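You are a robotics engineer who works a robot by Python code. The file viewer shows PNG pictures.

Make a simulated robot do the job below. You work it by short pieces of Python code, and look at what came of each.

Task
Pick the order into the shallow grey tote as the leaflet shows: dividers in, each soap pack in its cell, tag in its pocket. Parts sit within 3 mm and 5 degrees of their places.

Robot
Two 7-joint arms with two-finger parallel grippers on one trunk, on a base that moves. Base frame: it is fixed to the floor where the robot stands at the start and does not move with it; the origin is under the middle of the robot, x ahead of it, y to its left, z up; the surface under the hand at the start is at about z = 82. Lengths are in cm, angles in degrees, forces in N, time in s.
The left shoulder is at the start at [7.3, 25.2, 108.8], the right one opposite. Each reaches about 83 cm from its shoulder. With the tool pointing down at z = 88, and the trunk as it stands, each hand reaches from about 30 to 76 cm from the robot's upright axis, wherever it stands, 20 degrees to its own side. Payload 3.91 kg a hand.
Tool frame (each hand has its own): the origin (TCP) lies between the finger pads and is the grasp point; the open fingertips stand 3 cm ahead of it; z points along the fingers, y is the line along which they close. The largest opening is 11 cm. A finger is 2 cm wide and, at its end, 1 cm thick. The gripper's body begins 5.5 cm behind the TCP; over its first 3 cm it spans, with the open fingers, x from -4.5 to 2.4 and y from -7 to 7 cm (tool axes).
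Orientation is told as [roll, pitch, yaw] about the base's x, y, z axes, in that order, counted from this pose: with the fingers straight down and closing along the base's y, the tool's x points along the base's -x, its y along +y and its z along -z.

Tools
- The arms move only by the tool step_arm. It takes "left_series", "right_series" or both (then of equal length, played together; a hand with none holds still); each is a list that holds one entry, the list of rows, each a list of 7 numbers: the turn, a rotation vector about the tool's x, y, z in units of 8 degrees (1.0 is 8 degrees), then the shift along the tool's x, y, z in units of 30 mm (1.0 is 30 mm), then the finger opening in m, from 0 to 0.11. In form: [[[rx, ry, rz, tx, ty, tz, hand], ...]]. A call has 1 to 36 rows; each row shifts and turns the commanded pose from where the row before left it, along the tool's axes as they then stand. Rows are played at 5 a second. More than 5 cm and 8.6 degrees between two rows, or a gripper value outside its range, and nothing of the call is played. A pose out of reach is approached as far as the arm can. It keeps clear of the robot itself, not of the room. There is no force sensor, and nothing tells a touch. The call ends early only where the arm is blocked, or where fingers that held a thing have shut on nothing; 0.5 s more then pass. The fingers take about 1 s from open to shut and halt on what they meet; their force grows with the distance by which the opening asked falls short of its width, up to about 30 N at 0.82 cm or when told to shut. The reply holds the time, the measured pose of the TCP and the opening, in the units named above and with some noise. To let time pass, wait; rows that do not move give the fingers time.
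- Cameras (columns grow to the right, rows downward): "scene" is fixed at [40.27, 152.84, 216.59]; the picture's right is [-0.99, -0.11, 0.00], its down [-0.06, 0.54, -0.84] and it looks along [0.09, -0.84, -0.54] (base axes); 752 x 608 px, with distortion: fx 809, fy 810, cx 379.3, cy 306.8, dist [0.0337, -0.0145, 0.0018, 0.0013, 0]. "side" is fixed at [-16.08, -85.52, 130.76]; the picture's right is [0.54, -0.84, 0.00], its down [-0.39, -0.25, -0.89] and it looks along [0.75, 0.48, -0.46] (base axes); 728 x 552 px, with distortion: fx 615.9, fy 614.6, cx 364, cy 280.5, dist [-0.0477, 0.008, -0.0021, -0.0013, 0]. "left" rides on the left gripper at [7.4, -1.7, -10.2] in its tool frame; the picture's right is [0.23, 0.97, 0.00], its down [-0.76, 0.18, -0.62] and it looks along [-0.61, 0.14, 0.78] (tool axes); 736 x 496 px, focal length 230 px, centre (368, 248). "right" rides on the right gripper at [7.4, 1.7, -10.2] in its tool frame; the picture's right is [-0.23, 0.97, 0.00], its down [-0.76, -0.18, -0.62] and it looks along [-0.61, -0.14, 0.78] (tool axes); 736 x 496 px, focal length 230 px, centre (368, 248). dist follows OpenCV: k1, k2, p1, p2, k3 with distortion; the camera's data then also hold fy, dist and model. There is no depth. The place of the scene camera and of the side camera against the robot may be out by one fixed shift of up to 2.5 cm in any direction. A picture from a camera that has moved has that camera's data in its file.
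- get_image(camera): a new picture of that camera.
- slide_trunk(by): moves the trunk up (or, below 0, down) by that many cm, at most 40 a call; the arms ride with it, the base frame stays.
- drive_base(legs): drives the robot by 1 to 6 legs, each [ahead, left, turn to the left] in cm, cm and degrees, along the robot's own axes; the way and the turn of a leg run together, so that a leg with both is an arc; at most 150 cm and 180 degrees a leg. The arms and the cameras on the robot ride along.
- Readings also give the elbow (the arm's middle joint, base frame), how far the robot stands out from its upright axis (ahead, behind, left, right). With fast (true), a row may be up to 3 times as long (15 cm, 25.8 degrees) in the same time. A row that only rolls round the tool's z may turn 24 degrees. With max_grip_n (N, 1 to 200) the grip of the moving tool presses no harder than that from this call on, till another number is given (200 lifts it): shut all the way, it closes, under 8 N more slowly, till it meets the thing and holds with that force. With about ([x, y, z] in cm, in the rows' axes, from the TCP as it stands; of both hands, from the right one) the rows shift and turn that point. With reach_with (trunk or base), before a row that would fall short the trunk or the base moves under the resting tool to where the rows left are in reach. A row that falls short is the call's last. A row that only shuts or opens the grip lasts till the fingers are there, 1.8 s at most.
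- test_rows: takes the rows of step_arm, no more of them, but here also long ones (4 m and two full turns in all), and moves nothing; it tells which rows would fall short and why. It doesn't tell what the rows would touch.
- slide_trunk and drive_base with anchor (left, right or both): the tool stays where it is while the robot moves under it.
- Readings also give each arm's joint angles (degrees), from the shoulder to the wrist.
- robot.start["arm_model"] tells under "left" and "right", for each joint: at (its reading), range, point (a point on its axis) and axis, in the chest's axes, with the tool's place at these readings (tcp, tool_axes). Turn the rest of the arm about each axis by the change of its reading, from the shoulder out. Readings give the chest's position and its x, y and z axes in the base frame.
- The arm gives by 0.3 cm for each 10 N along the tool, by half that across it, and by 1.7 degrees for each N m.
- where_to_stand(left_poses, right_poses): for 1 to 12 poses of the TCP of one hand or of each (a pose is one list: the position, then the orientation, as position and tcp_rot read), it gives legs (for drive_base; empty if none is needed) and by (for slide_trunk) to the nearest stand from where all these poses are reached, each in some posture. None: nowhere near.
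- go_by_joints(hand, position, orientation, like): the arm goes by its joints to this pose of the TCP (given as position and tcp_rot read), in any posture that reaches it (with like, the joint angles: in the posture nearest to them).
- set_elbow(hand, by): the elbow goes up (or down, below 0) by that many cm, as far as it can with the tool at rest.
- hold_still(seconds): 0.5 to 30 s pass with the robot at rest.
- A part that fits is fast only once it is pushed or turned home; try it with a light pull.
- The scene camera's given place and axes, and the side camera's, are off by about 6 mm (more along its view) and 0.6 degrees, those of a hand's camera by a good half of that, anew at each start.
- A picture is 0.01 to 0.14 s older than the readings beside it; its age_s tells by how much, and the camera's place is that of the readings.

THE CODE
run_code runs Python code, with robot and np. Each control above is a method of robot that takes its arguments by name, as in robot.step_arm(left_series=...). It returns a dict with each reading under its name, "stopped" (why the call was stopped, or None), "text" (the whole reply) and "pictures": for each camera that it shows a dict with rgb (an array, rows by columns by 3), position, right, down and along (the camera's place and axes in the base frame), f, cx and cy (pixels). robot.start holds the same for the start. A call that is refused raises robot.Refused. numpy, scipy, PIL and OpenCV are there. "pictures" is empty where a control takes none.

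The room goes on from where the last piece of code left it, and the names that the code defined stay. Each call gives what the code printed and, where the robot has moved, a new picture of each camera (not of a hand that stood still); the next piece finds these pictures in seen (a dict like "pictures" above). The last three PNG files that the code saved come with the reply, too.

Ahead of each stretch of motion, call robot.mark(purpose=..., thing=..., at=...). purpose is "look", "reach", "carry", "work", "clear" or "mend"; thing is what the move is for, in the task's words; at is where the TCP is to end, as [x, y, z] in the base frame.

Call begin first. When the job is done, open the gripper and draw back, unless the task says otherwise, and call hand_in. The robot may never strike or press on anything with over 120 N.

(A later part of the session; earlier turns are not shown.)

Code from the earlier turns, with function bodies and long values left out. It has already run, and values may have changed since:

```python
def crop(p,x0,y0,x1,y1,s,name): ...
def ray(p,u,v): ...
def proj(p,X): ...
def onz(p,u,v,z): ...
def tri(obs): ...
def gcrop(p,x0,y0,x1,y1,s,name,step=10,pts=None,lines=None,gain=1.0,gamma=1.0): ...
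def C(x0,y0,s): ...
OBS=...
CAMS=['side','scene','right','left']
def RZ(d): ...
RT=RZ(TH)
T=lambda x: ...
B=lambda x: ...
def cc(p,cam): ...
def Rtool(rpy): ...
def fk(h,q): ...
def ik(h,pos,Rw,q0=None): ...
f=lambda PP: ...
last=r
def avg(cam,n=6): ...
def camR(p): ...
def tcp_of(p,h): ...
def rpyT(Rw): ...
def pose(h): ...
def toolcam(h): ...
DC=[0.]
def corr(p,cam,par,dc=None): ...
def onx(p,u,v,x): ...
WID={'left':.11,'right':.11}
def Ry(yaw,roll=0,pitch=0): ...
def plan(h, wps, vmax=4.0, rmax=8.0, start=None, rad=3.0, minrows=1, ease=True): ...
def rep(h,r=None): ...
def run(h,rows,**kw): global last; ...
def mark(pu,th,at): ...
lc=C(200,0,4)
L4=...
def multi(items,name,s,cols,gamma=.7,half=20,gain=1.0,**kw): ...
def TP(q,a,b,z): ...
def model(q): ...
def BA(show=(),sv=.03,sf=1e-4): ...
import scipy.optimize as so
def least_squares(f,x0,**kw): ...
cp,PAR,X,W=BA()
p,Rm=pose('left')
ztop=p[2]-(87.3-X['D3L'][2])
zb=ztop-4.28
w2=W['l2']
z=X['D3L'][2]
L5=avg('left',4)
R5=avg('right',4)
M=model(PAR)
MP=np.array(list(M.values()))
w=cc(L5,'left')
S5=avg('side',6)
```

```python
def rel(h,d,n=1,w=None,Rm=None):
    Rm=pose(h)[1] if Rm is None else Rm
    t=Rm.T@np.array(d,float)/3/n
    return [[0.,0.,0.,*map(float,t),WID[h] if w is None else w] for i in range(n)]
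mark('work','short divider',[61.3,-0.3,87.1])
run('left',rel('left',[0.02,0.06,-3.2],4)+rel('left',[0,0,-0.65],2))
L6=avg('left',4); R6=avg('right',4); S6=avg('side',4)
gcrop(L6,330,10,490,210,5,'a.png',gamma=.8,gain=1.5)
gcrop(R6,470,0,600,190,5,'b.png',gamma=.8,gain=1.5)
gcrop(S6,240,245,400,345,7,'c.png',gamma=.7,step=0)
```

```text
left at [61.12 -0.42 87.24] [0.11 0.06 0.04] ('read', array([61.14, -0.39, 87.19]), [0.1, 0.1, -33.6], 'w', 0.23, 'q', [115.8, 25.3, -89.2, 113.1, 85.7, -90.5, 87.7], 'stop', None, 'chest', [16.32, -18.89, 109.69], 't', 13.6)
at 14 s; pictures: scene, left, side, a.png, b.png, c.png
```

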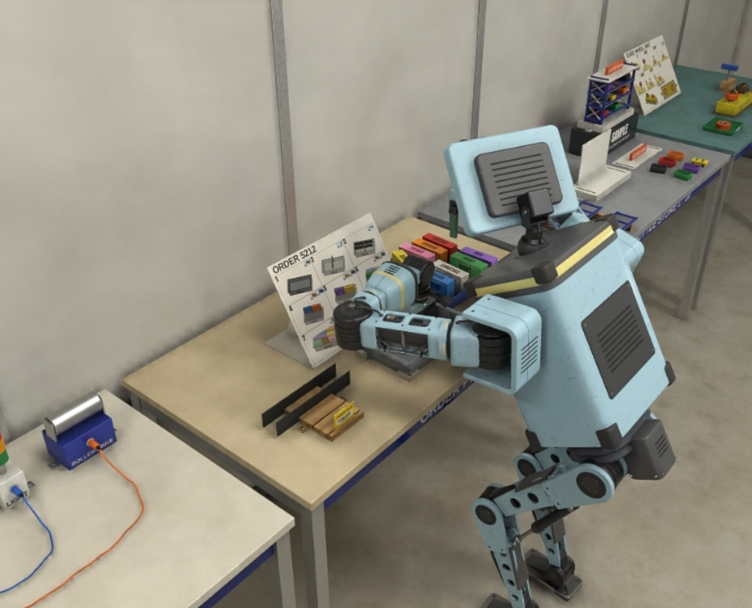

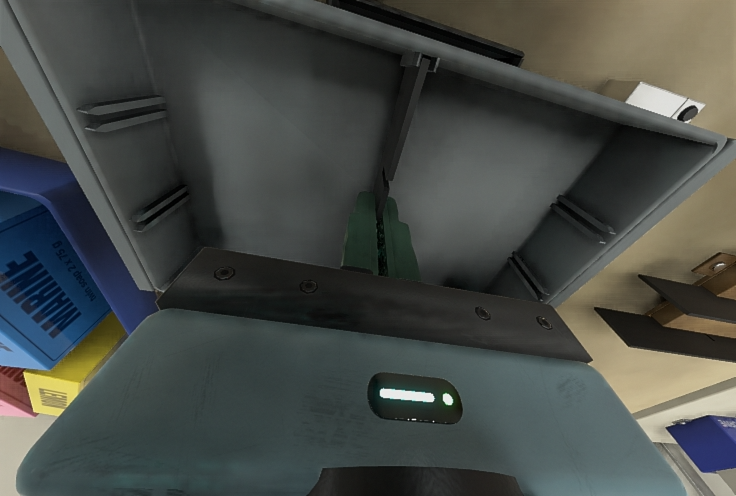

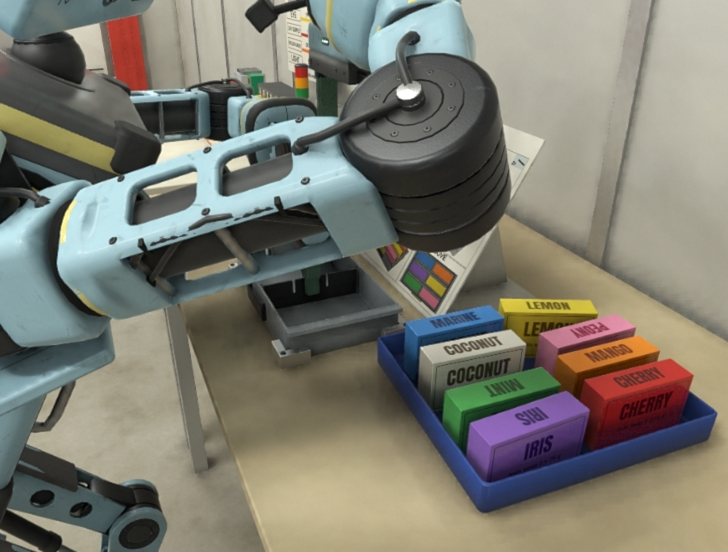

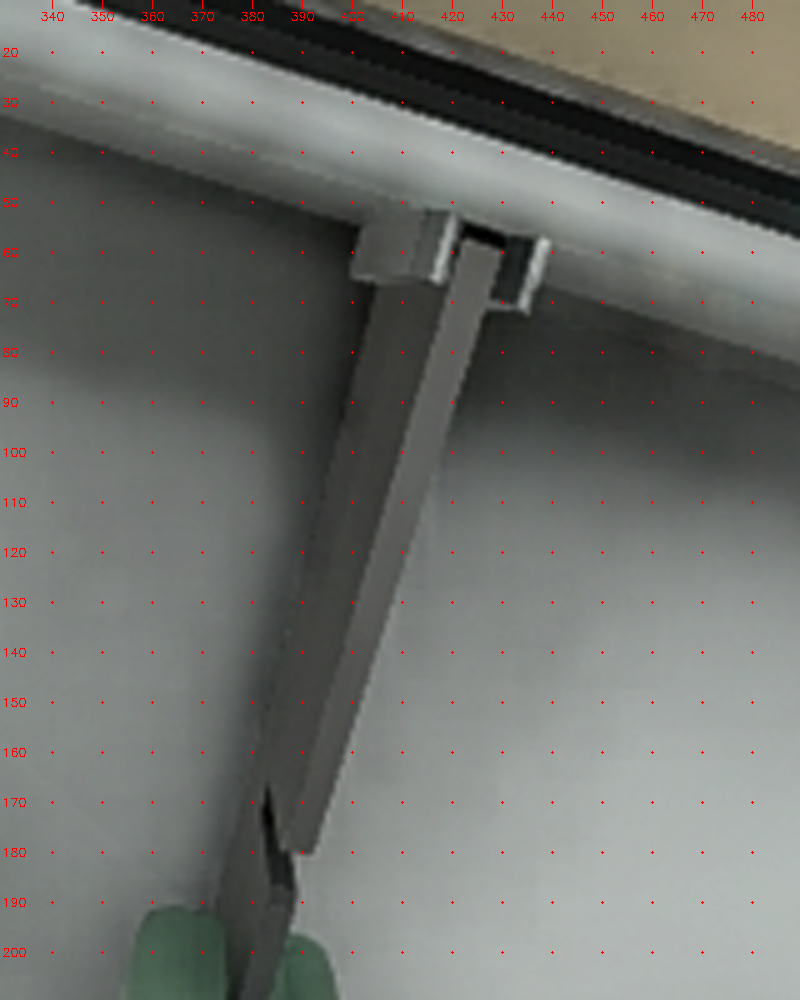

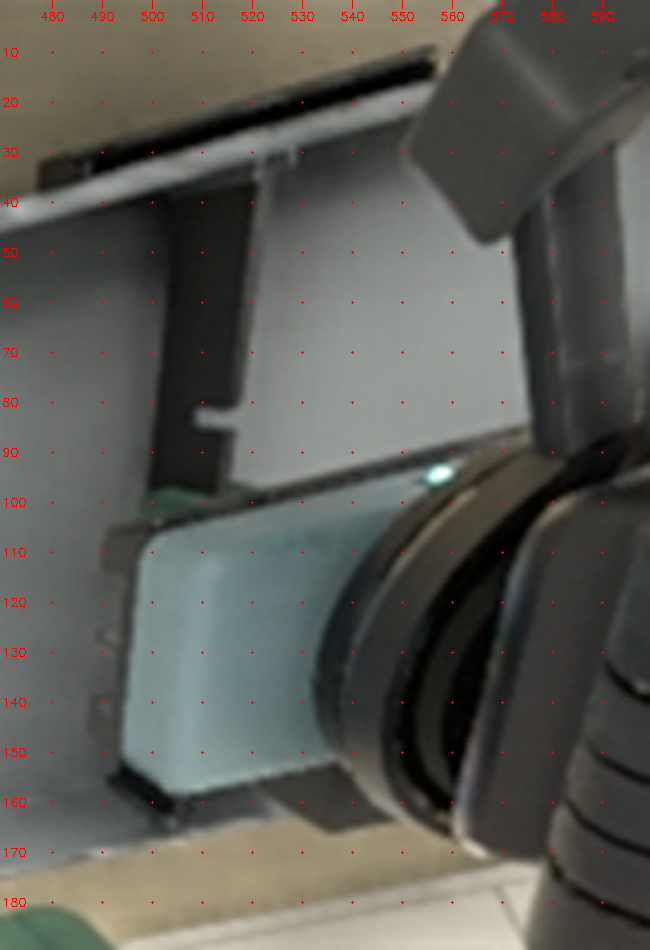

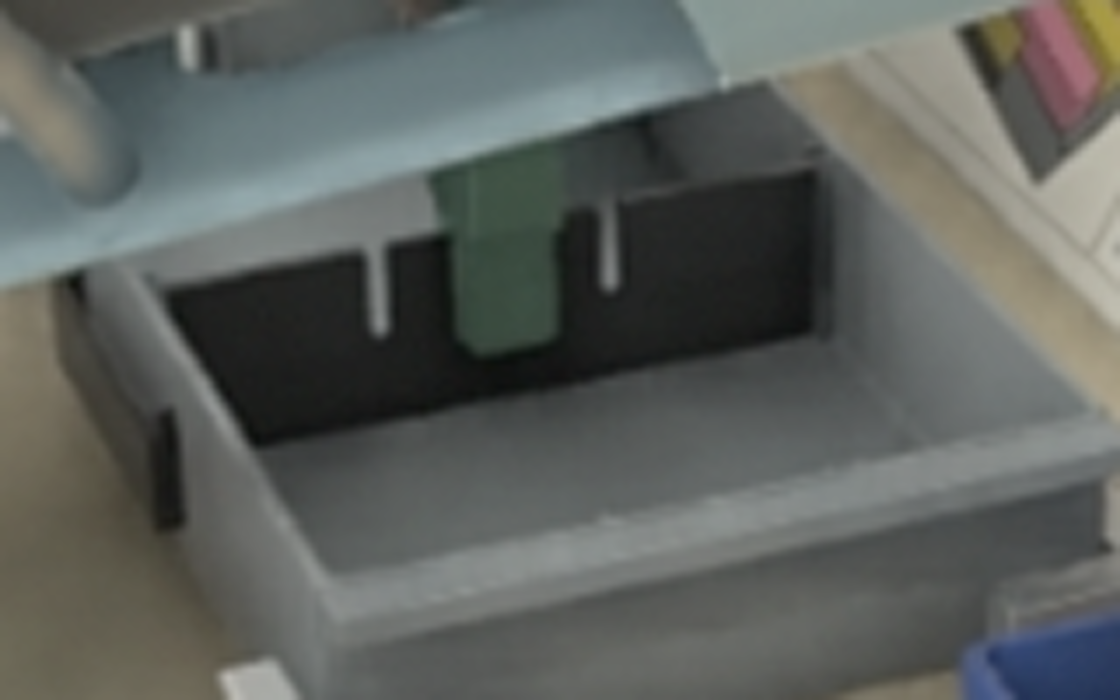

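```python
p,_=pose('left')
mark('clear','short divider',[p[0],p[1],93])
run('left',rel('left',[0,0,.2],1,.02)+rel('left',[0,0,0],1,.02))
tg=[63.24,36.67,91.5]
mark('reach','long divider',[63.24,36.67,87.3])
rows=plan('left',[([p[0],p[1],94.5],Ry(0),.022),([63.24,36.4,94.5],Ry(-90),.025),(tg,Ry(-90),.025)],rad=2.5)
t=robot.test_rows(left_series=[rows]); print(t['text'])
if 'every row' in t['text']:
    run('left',rows)
    L7=avg('left',4); R7=avg('right',6); C7=avg('scene',6)
    gcrop(cc(L7,'left'),200,0,560,300,4,'a.png',step=0,gamma=.7,pts=np.array(list(X.values())+[(X['D2R']+X['D2L'])/2,(X['D2R']+X['D2L'])/2-[0,0,2.14]]))
    gcrop(cc(R7,'right'),385,0,685,200,4,'b.png',step=0,gamma=.7,pts=MP)
```

```text
left at [61.1  -0.43 87.19] [0.12 0.17 0.02] ('read', array([61.13, -0.4 , 87.15]), [0.1, 0.2, -33.6], 'w', 2.05, 'q', [115.8, 25.3, -89.2, 113.1, 85.7, -90.5, 87.7], 'stop', None, 'chest', [16.35, -18.91, 109.68], 't', 14.1)
every row is in reach
left at [63.11 36.96 91.51] [  0.25  -0.04 -89.93] ('read', array([63.28, 36.92, 91.35]), [0.2, 0.0, -123.5], 'w', 2.33, 'q', [112.6, 77.8, -78.8, 109.9, 89.6, -93.7, -58.0], 'stop', None, 'chest', [16.37, -18.8, 110.16], 't', 17.8)
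at 18 s; pictures: scene, left, side, a.png, b.png
```

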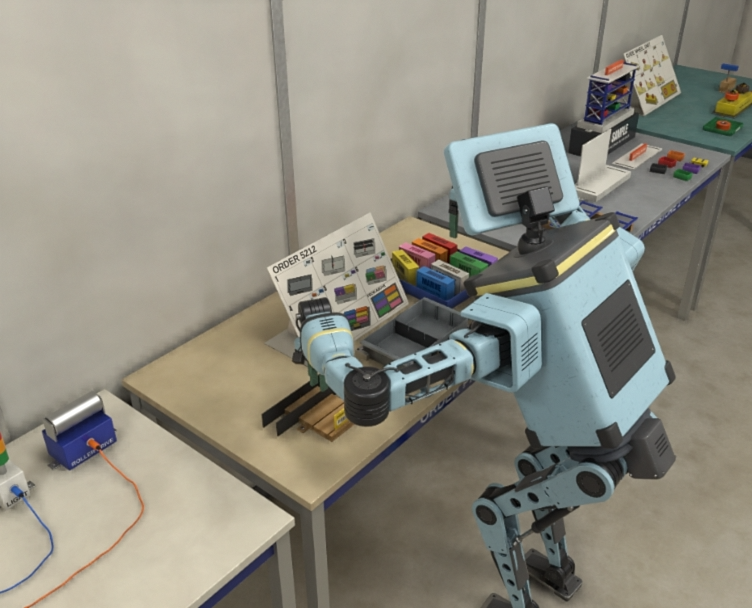

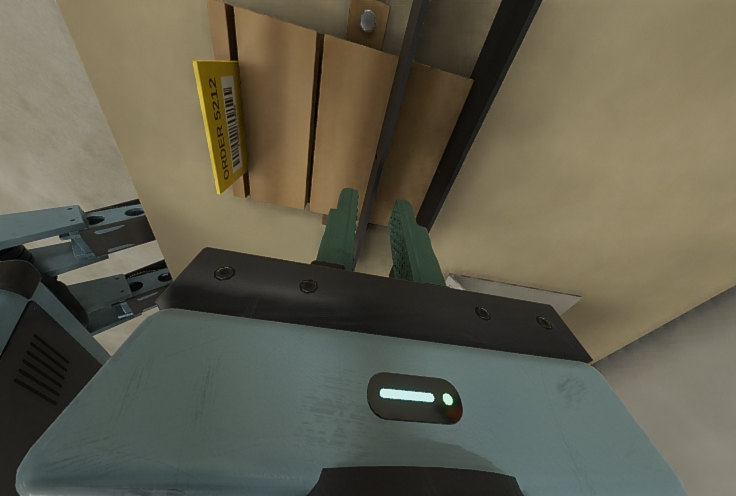

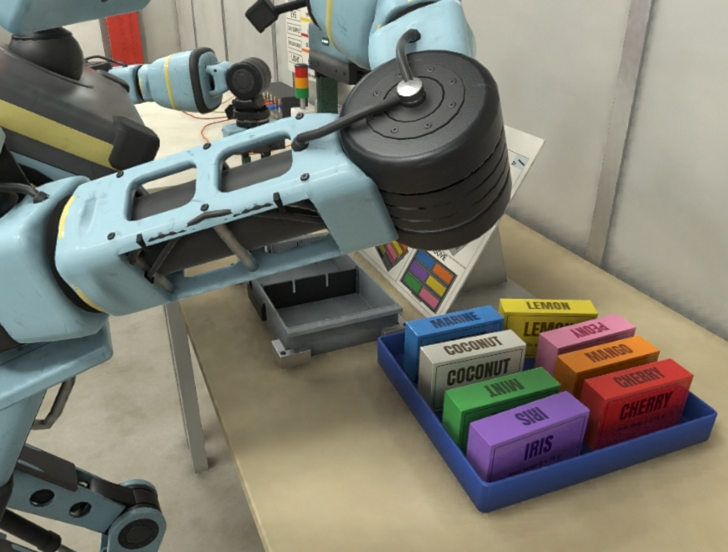

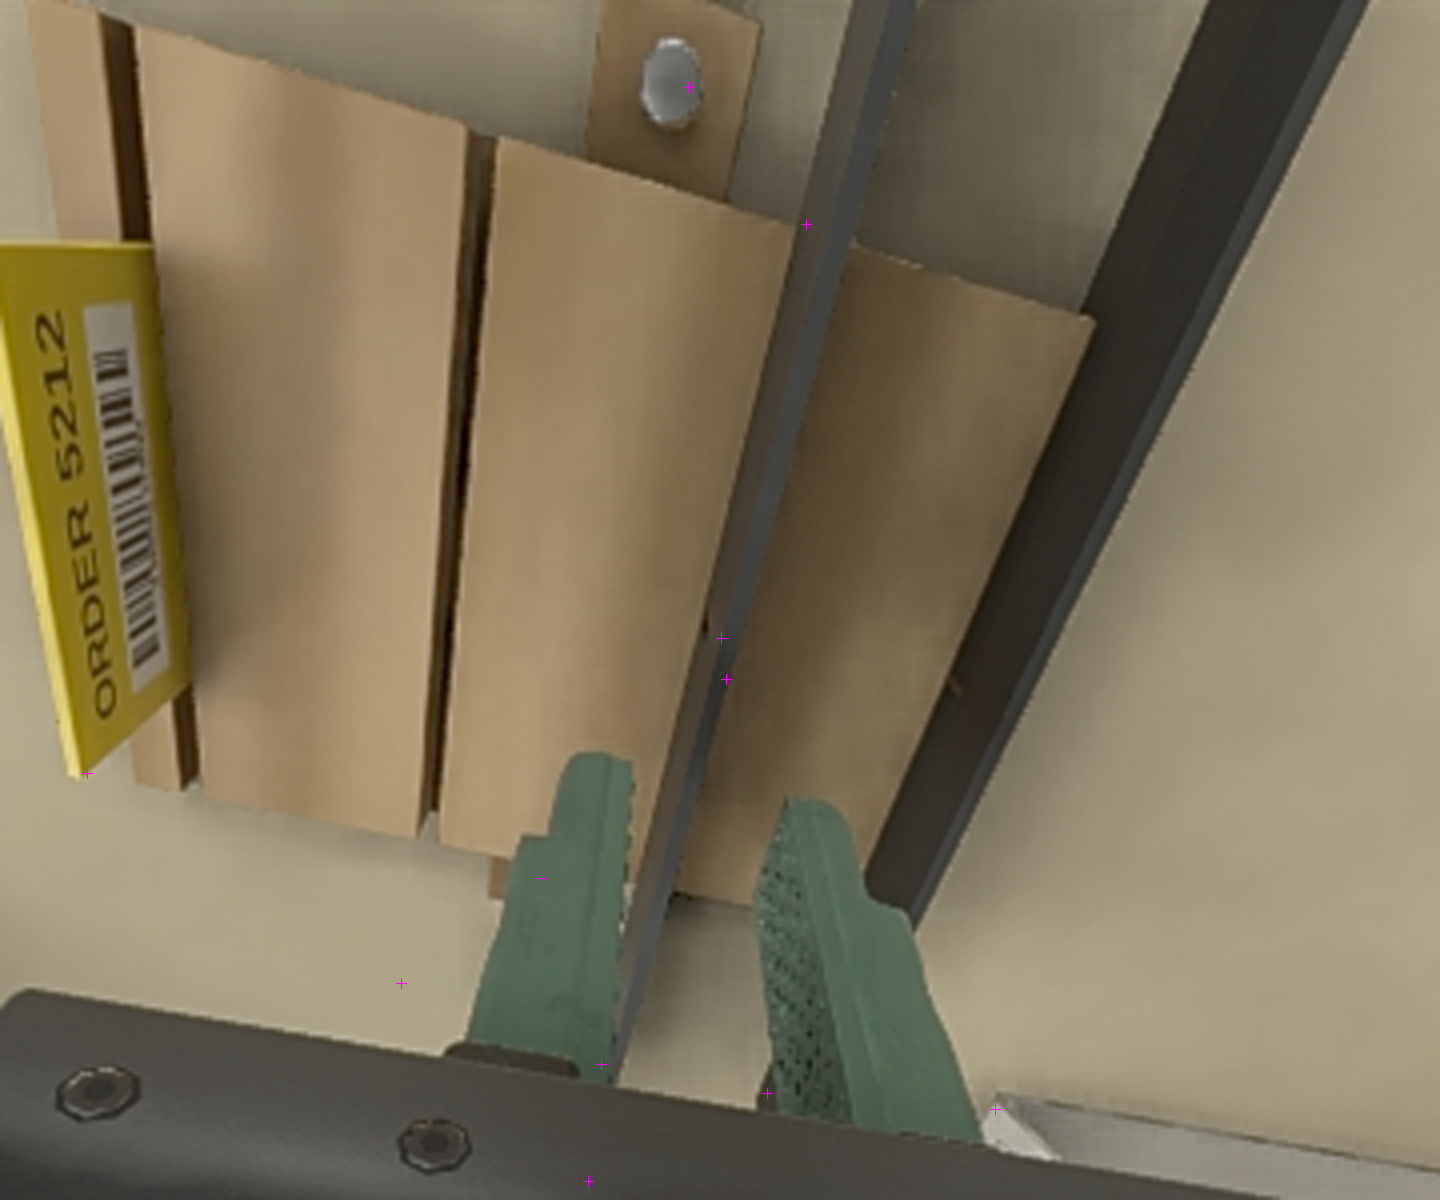

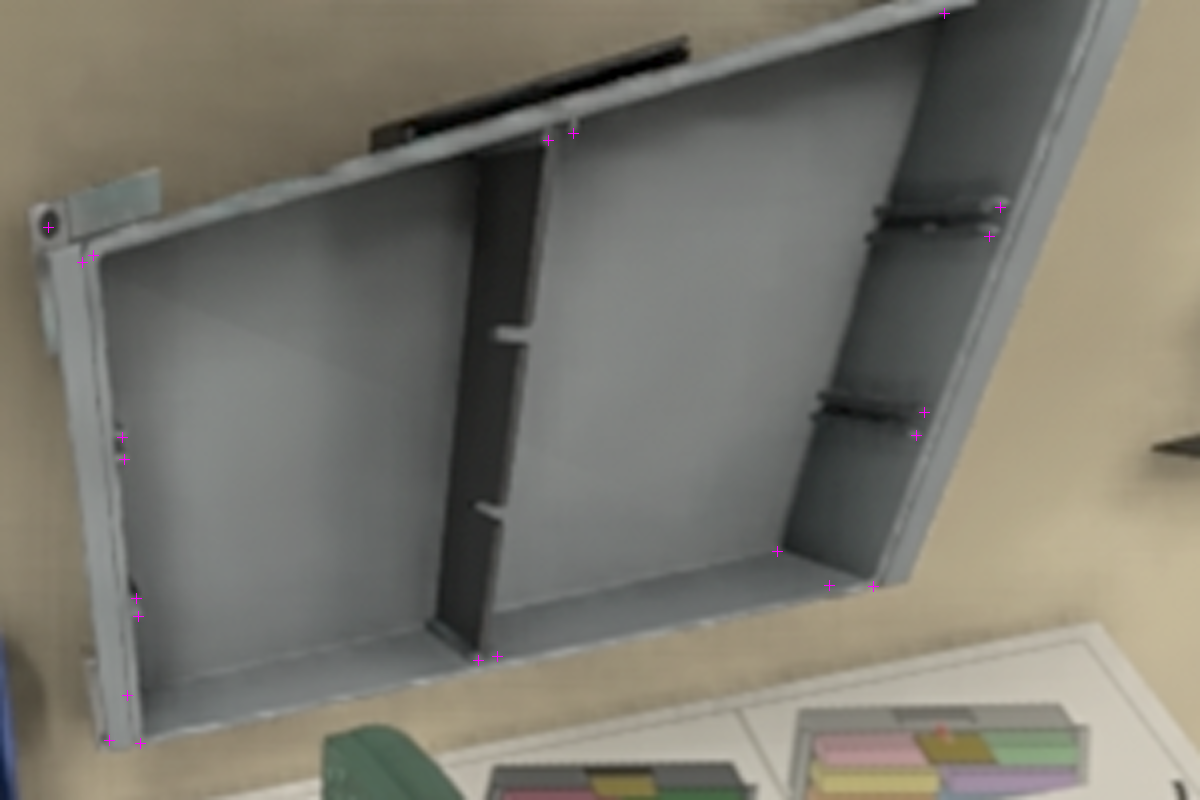

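```python
def locate(p,h,pts,uvs,sp=.12,sr=.2,quiet=False):
    pts=np.array(pts); uvs=np.array(uvs,float); c=cp[CAMS.index(h)]
    def f(x):
        return np.r_[np.ravel(proj(corr(corr(p,'x',x),h,c),pts)-uvs)/.4,x[:3]/sp,x[3:]/sr]
    s=so.least_squares(f,np.zeros(6),loss='soft_l1',f_scale=2); q=corr(p,'x',s.x); tp,Rw=tcp_of(q,h)
    if not quiet: print('located',T(tp),rpyT(Rw),'res',(s.fun[:-6]*.4).round(1).tolist())
    return corr(q,h,c),T(tp),RT.T@Rw
w,p,Rm=locate(L7,'left',[X[k] for k in ['rkS2','TgR','rk2']],[lc(672,83),lc(75,776),lc(797,228)])
for uv in [(905,0),(722,650),(618,1080)]: print(T(onz(w,*lc(*uv),86.57)))
print('D1',[T(onz(w,*lc(*uv),86.57)) for uv in [(1358,0),(915,920)]])
def plane(p,u,v,k,val):
    o,d=ray(p,u,v); o=T(o); d=T(d); return o+d*(val-o[k])/d[k]
print('D1 slot',plane(w,*lc(962,695),0,68.13),plane(W['l2'],*lc(1135,818),0,68.13),plane(W['l3'],*lc(1232,948),0,68.13))
print('D2 slot',plane(W['l2'],*lc(917,768),0,63.08),plane(W['l3'],*lc(969,893),0,63.08))
```

```text
located [63.25 37.01 91.45] [  0.43  -0.11 -89.96] res [1.0, 0.8, -0.1, 0.0, -0.5, -1.0]
[63.29 46.94 86.57]
[63.19 39.36 86.57]
[63.43 29.37 86.57]
D1 [array([68.35, 48.14, 86.57]), array([68.37, 35.08, 86.57])]
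D1 slot [68.13 39.   84.64] [68.13 38.88 84.39] [68.13 38.83 84.38]
D2 slot [63.08 38.87 84.38] [63.08 38.82 84.37]
at 18 s; pictures: none, as the robot has not moved
```

```python
tg=[63.26,36.7,87.3]
run('left',plan('left',[(tg,Ry(-90),.018)],vmax=2.0,start=(p,Rm))+[[0,0,0,0,0,0,0.0]])
L8=avg('left',4)
if 0.12<last['left_width']<0.45:
    mark('carry','long divider',[63.87,-2.52,87.3])
    rows=plan('left',[([tg[0],tg[1],95],Ry(-90),0),([63.8,-2.3,95],Ry(-90),0),([63.8,-2.4,93],Ry(-90),0)],rad=2.0,start=(np.array(tg),Ry(-90)))
    t=robot.test_rows(left_series=[rows]); print(t['text'])
    if 'every row' in t['text']:
        run('left',rows)
        L9=avg('left',6); R9=avg('right',6)
        gcrop(cc(L9,'left'),160,0,560,300,3.5,'a.png',step=0,gamma=.7,pts=MP)
        gcrop(cc(R9,'right'),385,0,685,200,4,'b.png',step=0,gamma=.7,pts=MP)
gcrop(cc(L8,'left'),160,0,560,300,3,'c.png',step=0,gamma=.7,pts=np.array(list(X.values())))
```

```text
left at [63.16 36.68 87.3 ] [ -0.34   0.33 -89.95] ('read', array([63.24, 36.48, 87.35]), [-0.3, 0.3, -123.6], 'w', 0.25, 'q', [108.0, 77.0, -80.6, 110.0, 86.4, -88.8, -57.2], 'stop', None, 'chest', [16.37, -18.79, 110.16], 't', 19.5)
every row is in reach
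left at [63.81 -2.74 93.03] [ -0.25   0.43 -89.93] ('read', array([64.01, -2.79, 93.08]), [-0.3, 0.3, -123.5], 'w', 0.25, 'q', [119.9, 19.9, -83.8, 104.4, 91.1, -96.3, -5.4], 'stop', None, 'chest', [16.39, -18.87, 109.97], 't', 22.7)
at 23 s; pictures: scene, left, side, a.png, b.png, c.png
```

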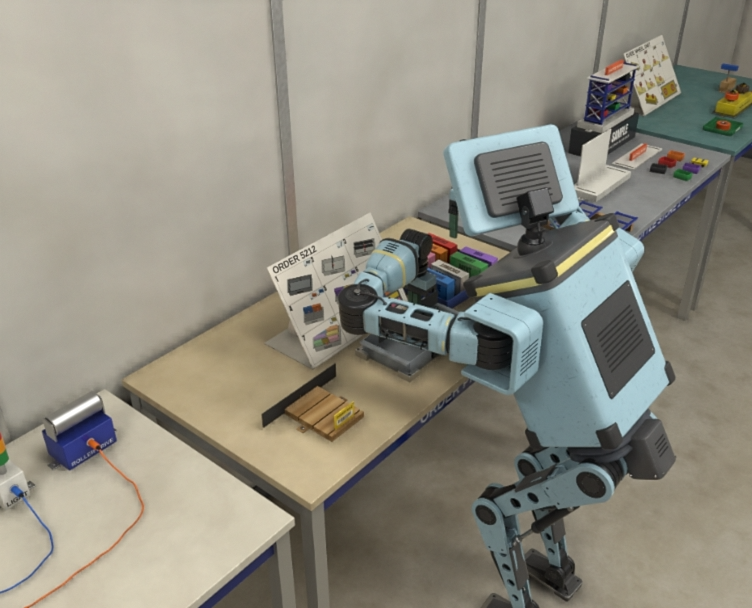

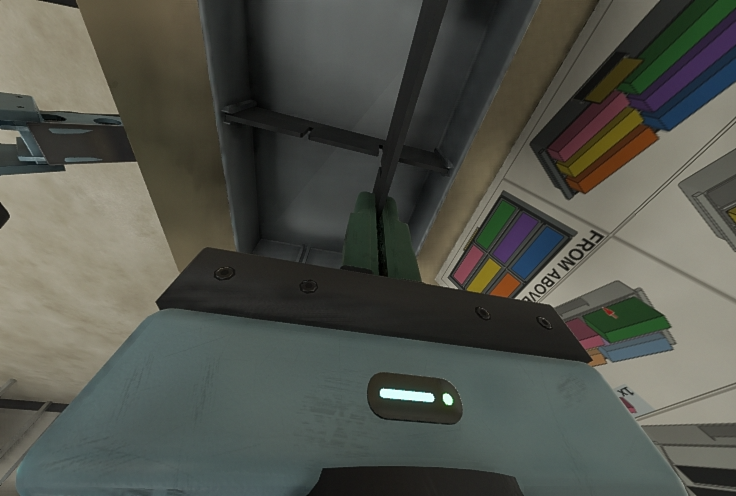

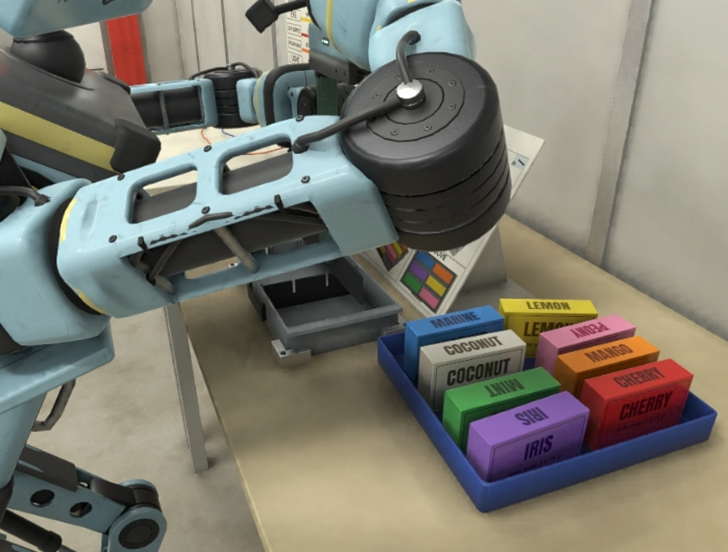

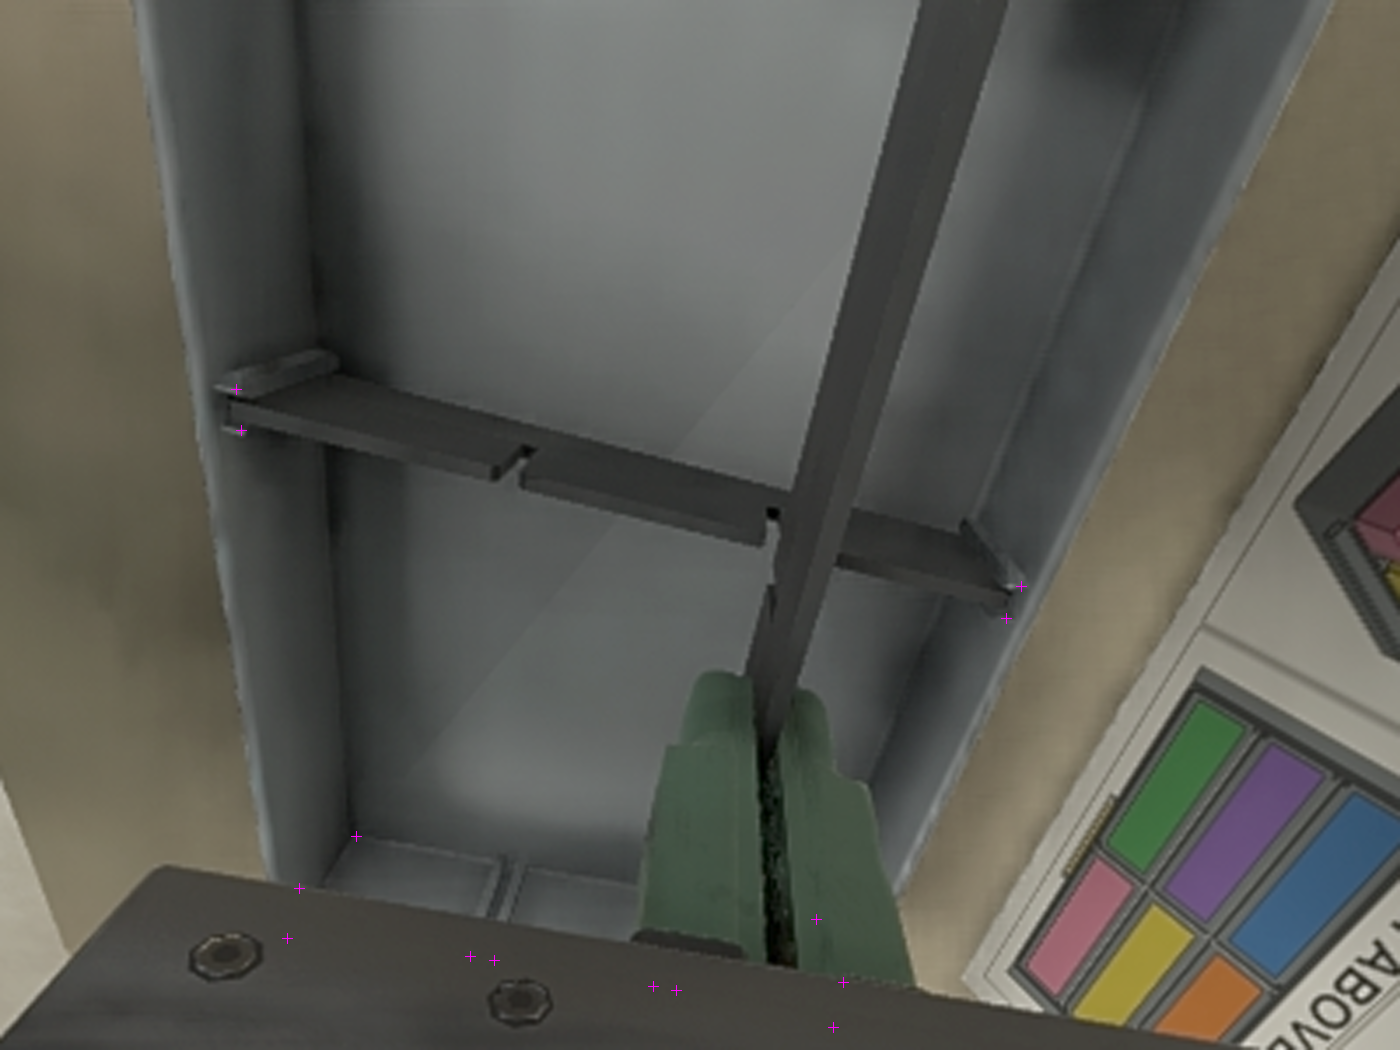

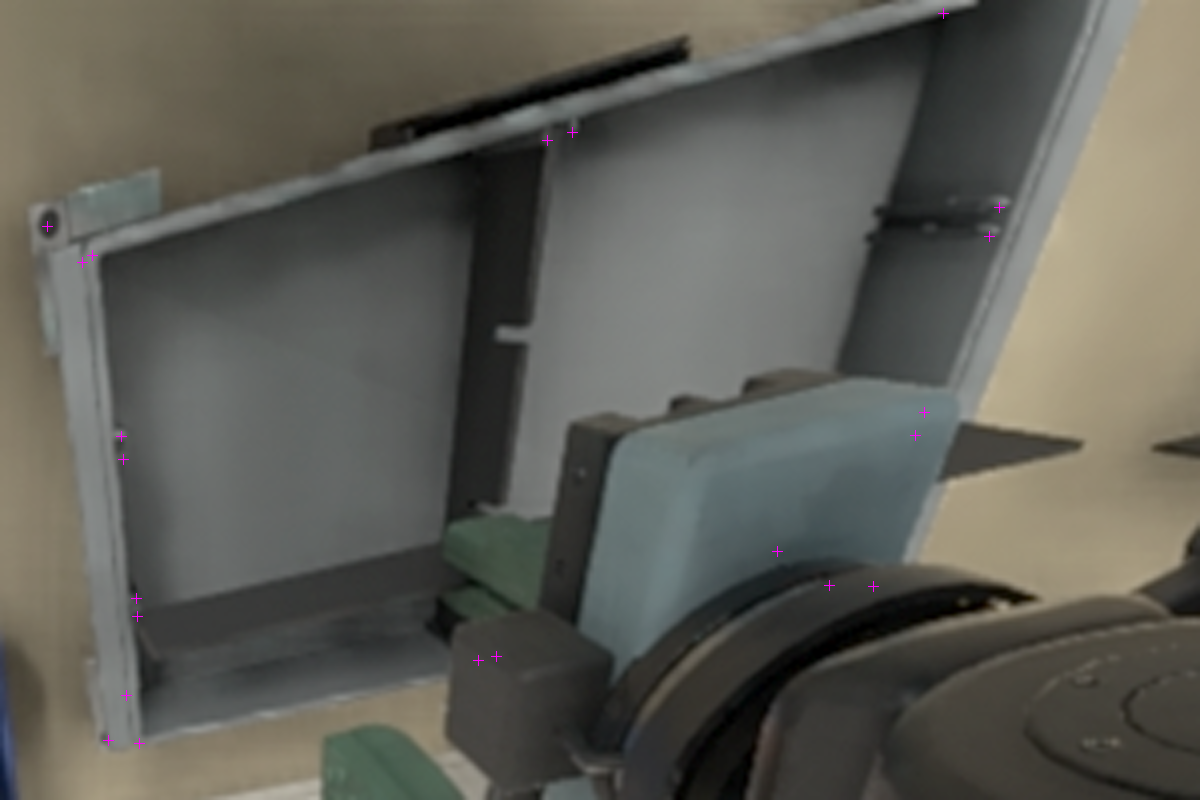

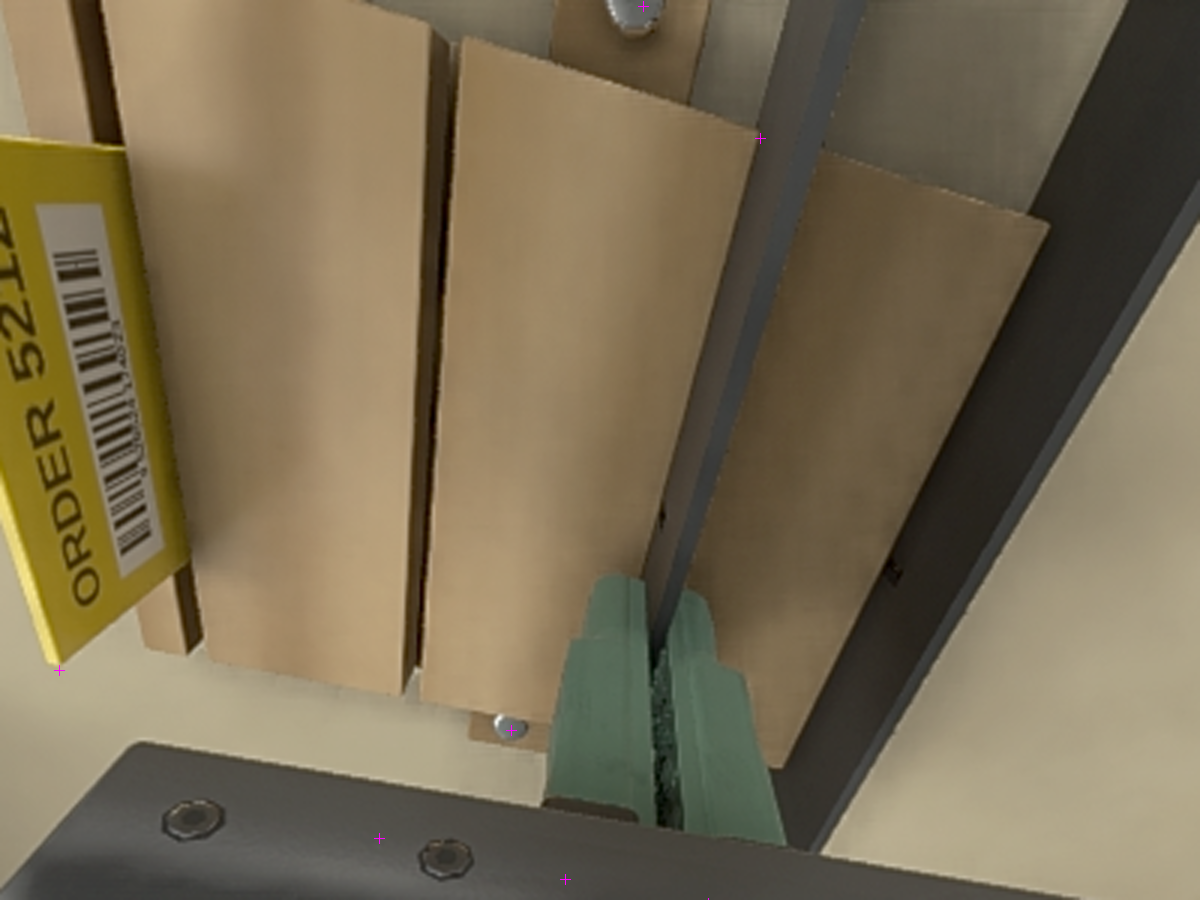

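```python
from scipy.ndimage import map_coordinates, gaussian_filter1d
def edge(p,a,b,n=15,hw=3.0,sign=0,ch=None):
    im=p['float'] if 'float' in p else p['rgb'].astype(float)
    g=im.mean(2) if ch is None else im@np.array(ch,float)
    a=np.array(a,float);b=np.array(b,float);d=(b-a)/np.linalg.norm(b-a);nn=np.array([-d[1],d[0]]);s=np.arange(-hw-2,hw+2.01,.1);out=[]
    for c in np.linspace(a,b,n):
        pr=np.mean([map_coordinates(g,[c[1]+k*d[1]+s*nn[1],c[0]+k*d[0]+s*nn[0]],order=1,mode='nearest') for k in np.arange(-2,2.1,1)],0)
        gr=gaussian_filter1d(pr,7,order=1); gr=np.abs(gr) if sign==0 else sign*gr; gr[np.abs(s)>hw]=0
        out.append(c+s[np.argmax(gr)]*nn)
    return np.array(out)
def line3(w,uv,z,k):
    Q=np.array([T(onz(w,*x,z)) for x in uv]); m=np.ones(len(Q),bool)
    for i in range(3):
        c=np.polyfit(Q[m,1-k],Q[m,k],1); r=Q[:,k]-np.polyval(c,Q[:,1-k]); m=np.abs(r)<max(.02,2*r[m].std())
    return c,r[m].std()
le=C(160,0,3.5)
w=cc(L9,'left'); p,Rm=pose('left'); ztop=p[2]-.73; zb=ztop-4.28
for n,a,b,z,k,ch in [('near out',(134,10),(268,860),86.85,0,(1,0,-1)),('far out',(1330,10),(905,890),86.85,0,(1,0,-1)),('long top far',(1005,10),(803,670),ztop,0,None),('long bot near',(917,10),(800,470),zb,0,None),('short top R',(250,421),(740,541),86.55,1,None),('short bot L',(370,381),(770,485),82.28,1,None)]:
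    c,sd=line3(w,edge(L9,le(*a),le(*b),ch=ch),z,k); print(n,round(np.polyval(c,-.3 if k==0 else 63.9),3),round(np.degrees(c[0]),2),round(sd,3))
gcrop(L9,360,130,410,190,18,'a.png',gamma=.8,gain=2)
multi([(R9,425,155),(R7,425,155),(R9,635,112),(R7,615,105)],'b.png',10,2,.8,25,1.6)
S9=avg('side',6); gcrop(S9,240,225,420,345,7,'c.png',gamma=.7,step=0)
```

```text
near out 52.823 -0.23 0.006
far out 69.526 0.03 0.007
long top far 63.992 -0.06 0.003
long bot near 63.681 -0.13 0.002
short top R -0.473 0.2 0.003
short bot L -0.168 0.1 0.003
at 23 s; pictures: a.png, b.png, c.png
```

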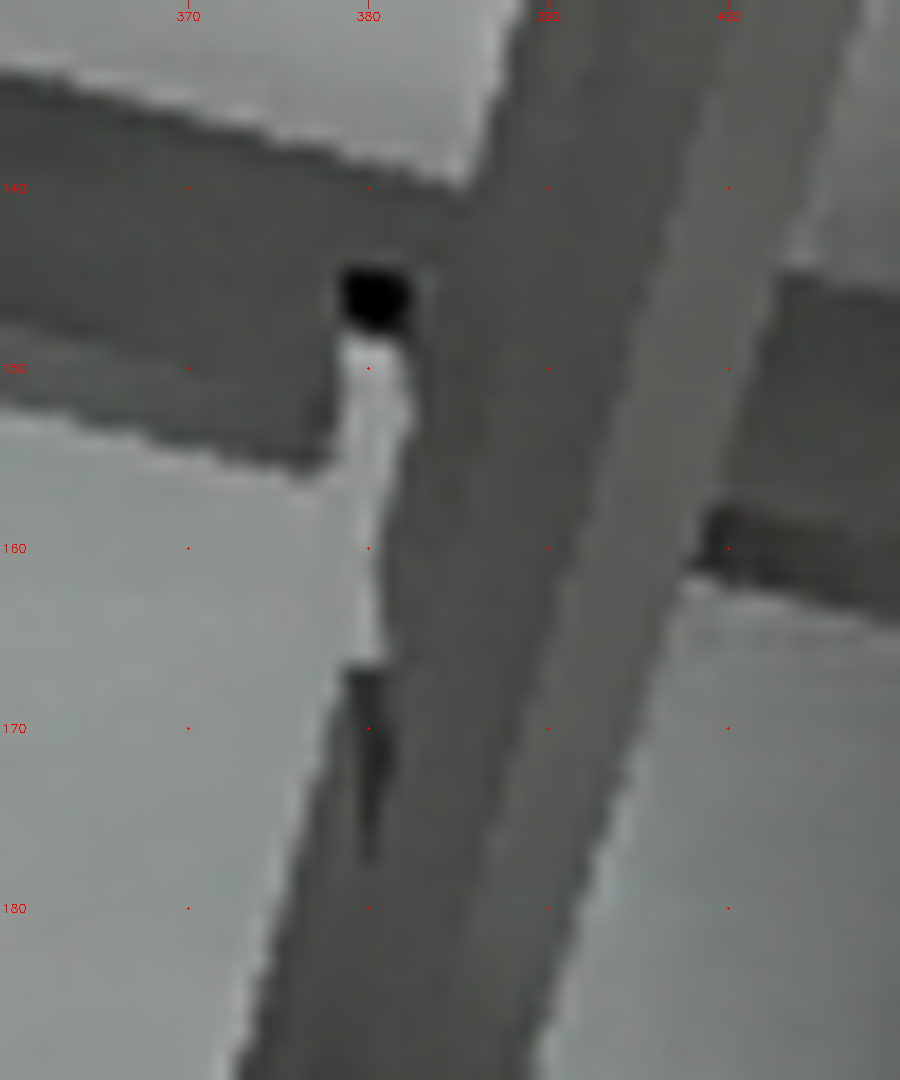

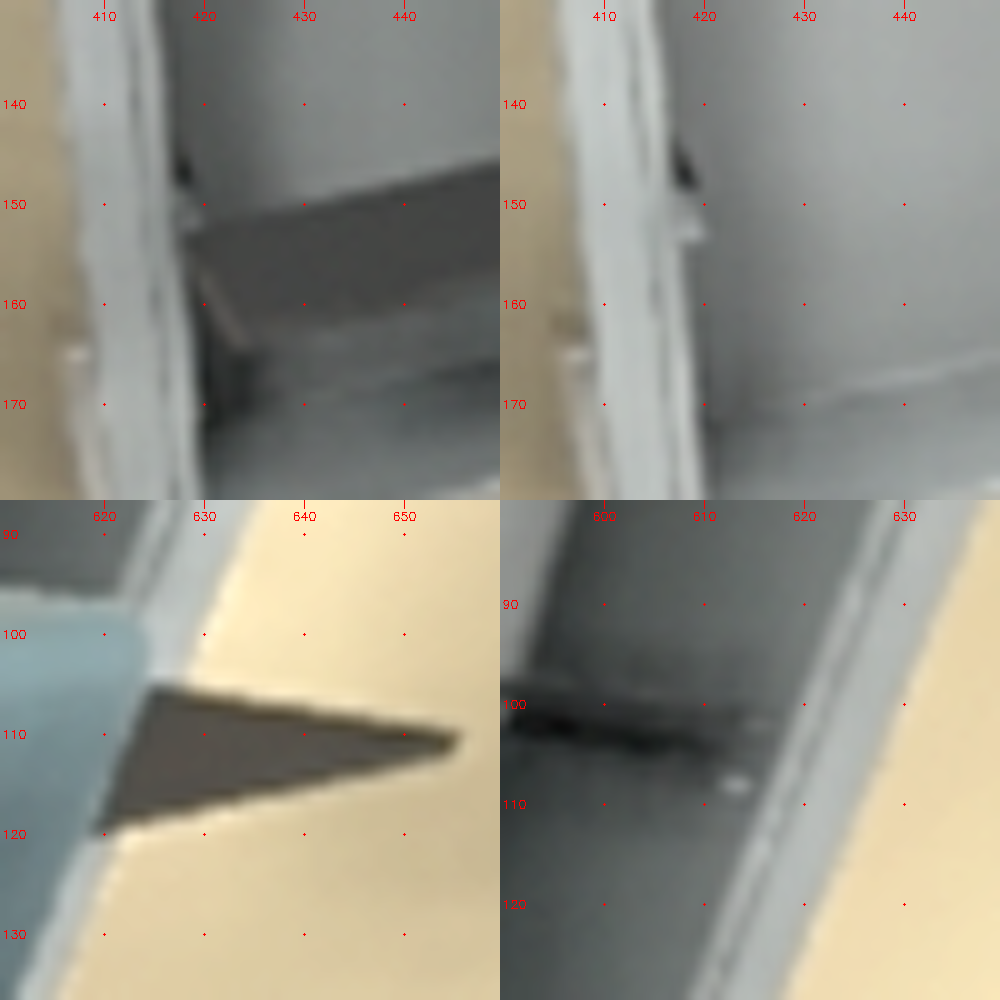

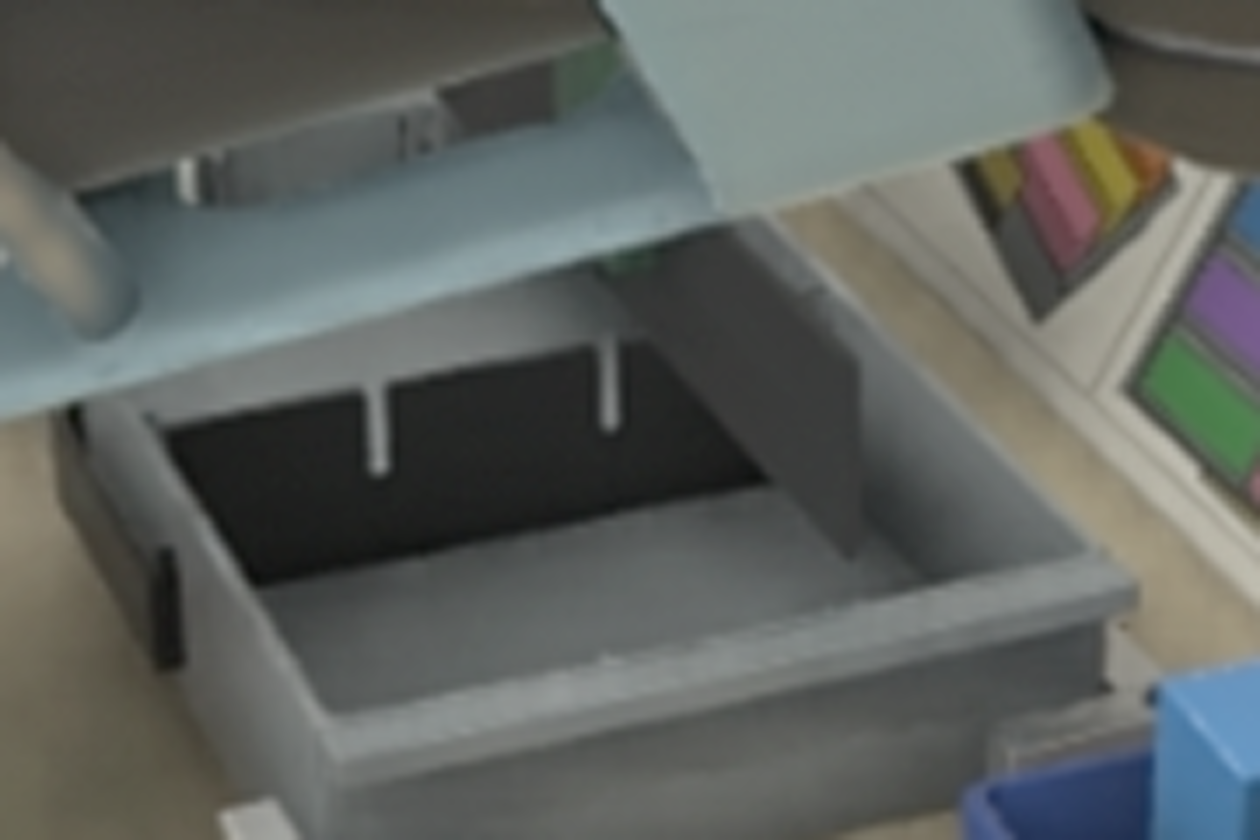

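```python
print(T(onz(w,378.8,166.3,zb)),T(onz(w,380.3,160.3,zb)),T(onz(w,380.2,178,zb+2.2)))
print('short slot',T(onz(w,378,156,86.55)),T(onz(w,380.3,146.3,84.4)),T(onz(w,*le(497,479),86.55)),T(onz(w,*le(522,487),86.55)))
wr=cc(R9,'right')
print('right cam: end bottom',plane(wr,417.6,153,0,63.7),'top',plane(wr,423.6,164,0,63.7),'left top',plane(wr,656,109.8,0,63.7),'ridge',T(onz(wr,418.5,152.8,86.82)),T(onz(wr,613,107.9,86.82)))
print(T(onz(wr,417.6,153,zb)),T(onz(wr,656,109.8,ztop)))
```

```text
[63.69 -0.67 88.02] [63.68 -0.27 88.02] [63.68 -0.63 90.22]
short slot [63.62 -0.44 86.55] [63.83 -0.28 84.4 ] [58.23 -0.41 86.55] [58.72 -0.44 86.55]
right cam: end bottom [ 63.7  -13.72  88.28] top [ 63.7  -13.75  93.02] left top [63.7  12.87 92.37] ridge [ 64.17 -13.38  86.82] [64.19 12.78 86.82]
[ 63.78 -13.68  88.02] [63.73 12.94 92.3 ]
at 23 s; pictures: none, as the robot has not moved
```

```python
def relr(h,d,rv,n=1,w=None,Rm=None):
    Rm=pose(h)[1] if Rm is None else Rm
    t=Rm.T@np.array(d,float)/3/n; r=Rm.T@np.array(rv,float)/8/n
    return [[*map(float,r),*map(float,t),WID[h] if w is None else w] for i in range(n)]
run('left',relr('left',[0,.13,-.5],[0,-.3,0])+rel('left',[0,0,-1.9],4))
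L10=avg('left',4); R10=avg('right',4); S10=avg('side',4)
gcrop(L10,330,90,450,210,8,'a.png',gamma=.8,gain=2)
gcrop(R10,385,60,685,200,4,'b.png',step=0,gamma=.7)
gcrop(S10,240,225,420,345,6,'c.png',gamma=.7,step=0)
```

```text
left at [63.87 -2.24 90.65] [  0.11  -0.07 -89.87] ('read', array([63.91, -2.46, 90.64]), [0.1, -0.2, -123.5], 'w', 0.25, 'q', [118.4, 20.9, -86.0, 105.6, 88.8, -93.5, -5.5], 'stop', None, 'chest', [16.38, -18.88, 109.92], 't', 24.1)
at 24 s; pictures: scene, left, side, a.png, b.png, c.png
```

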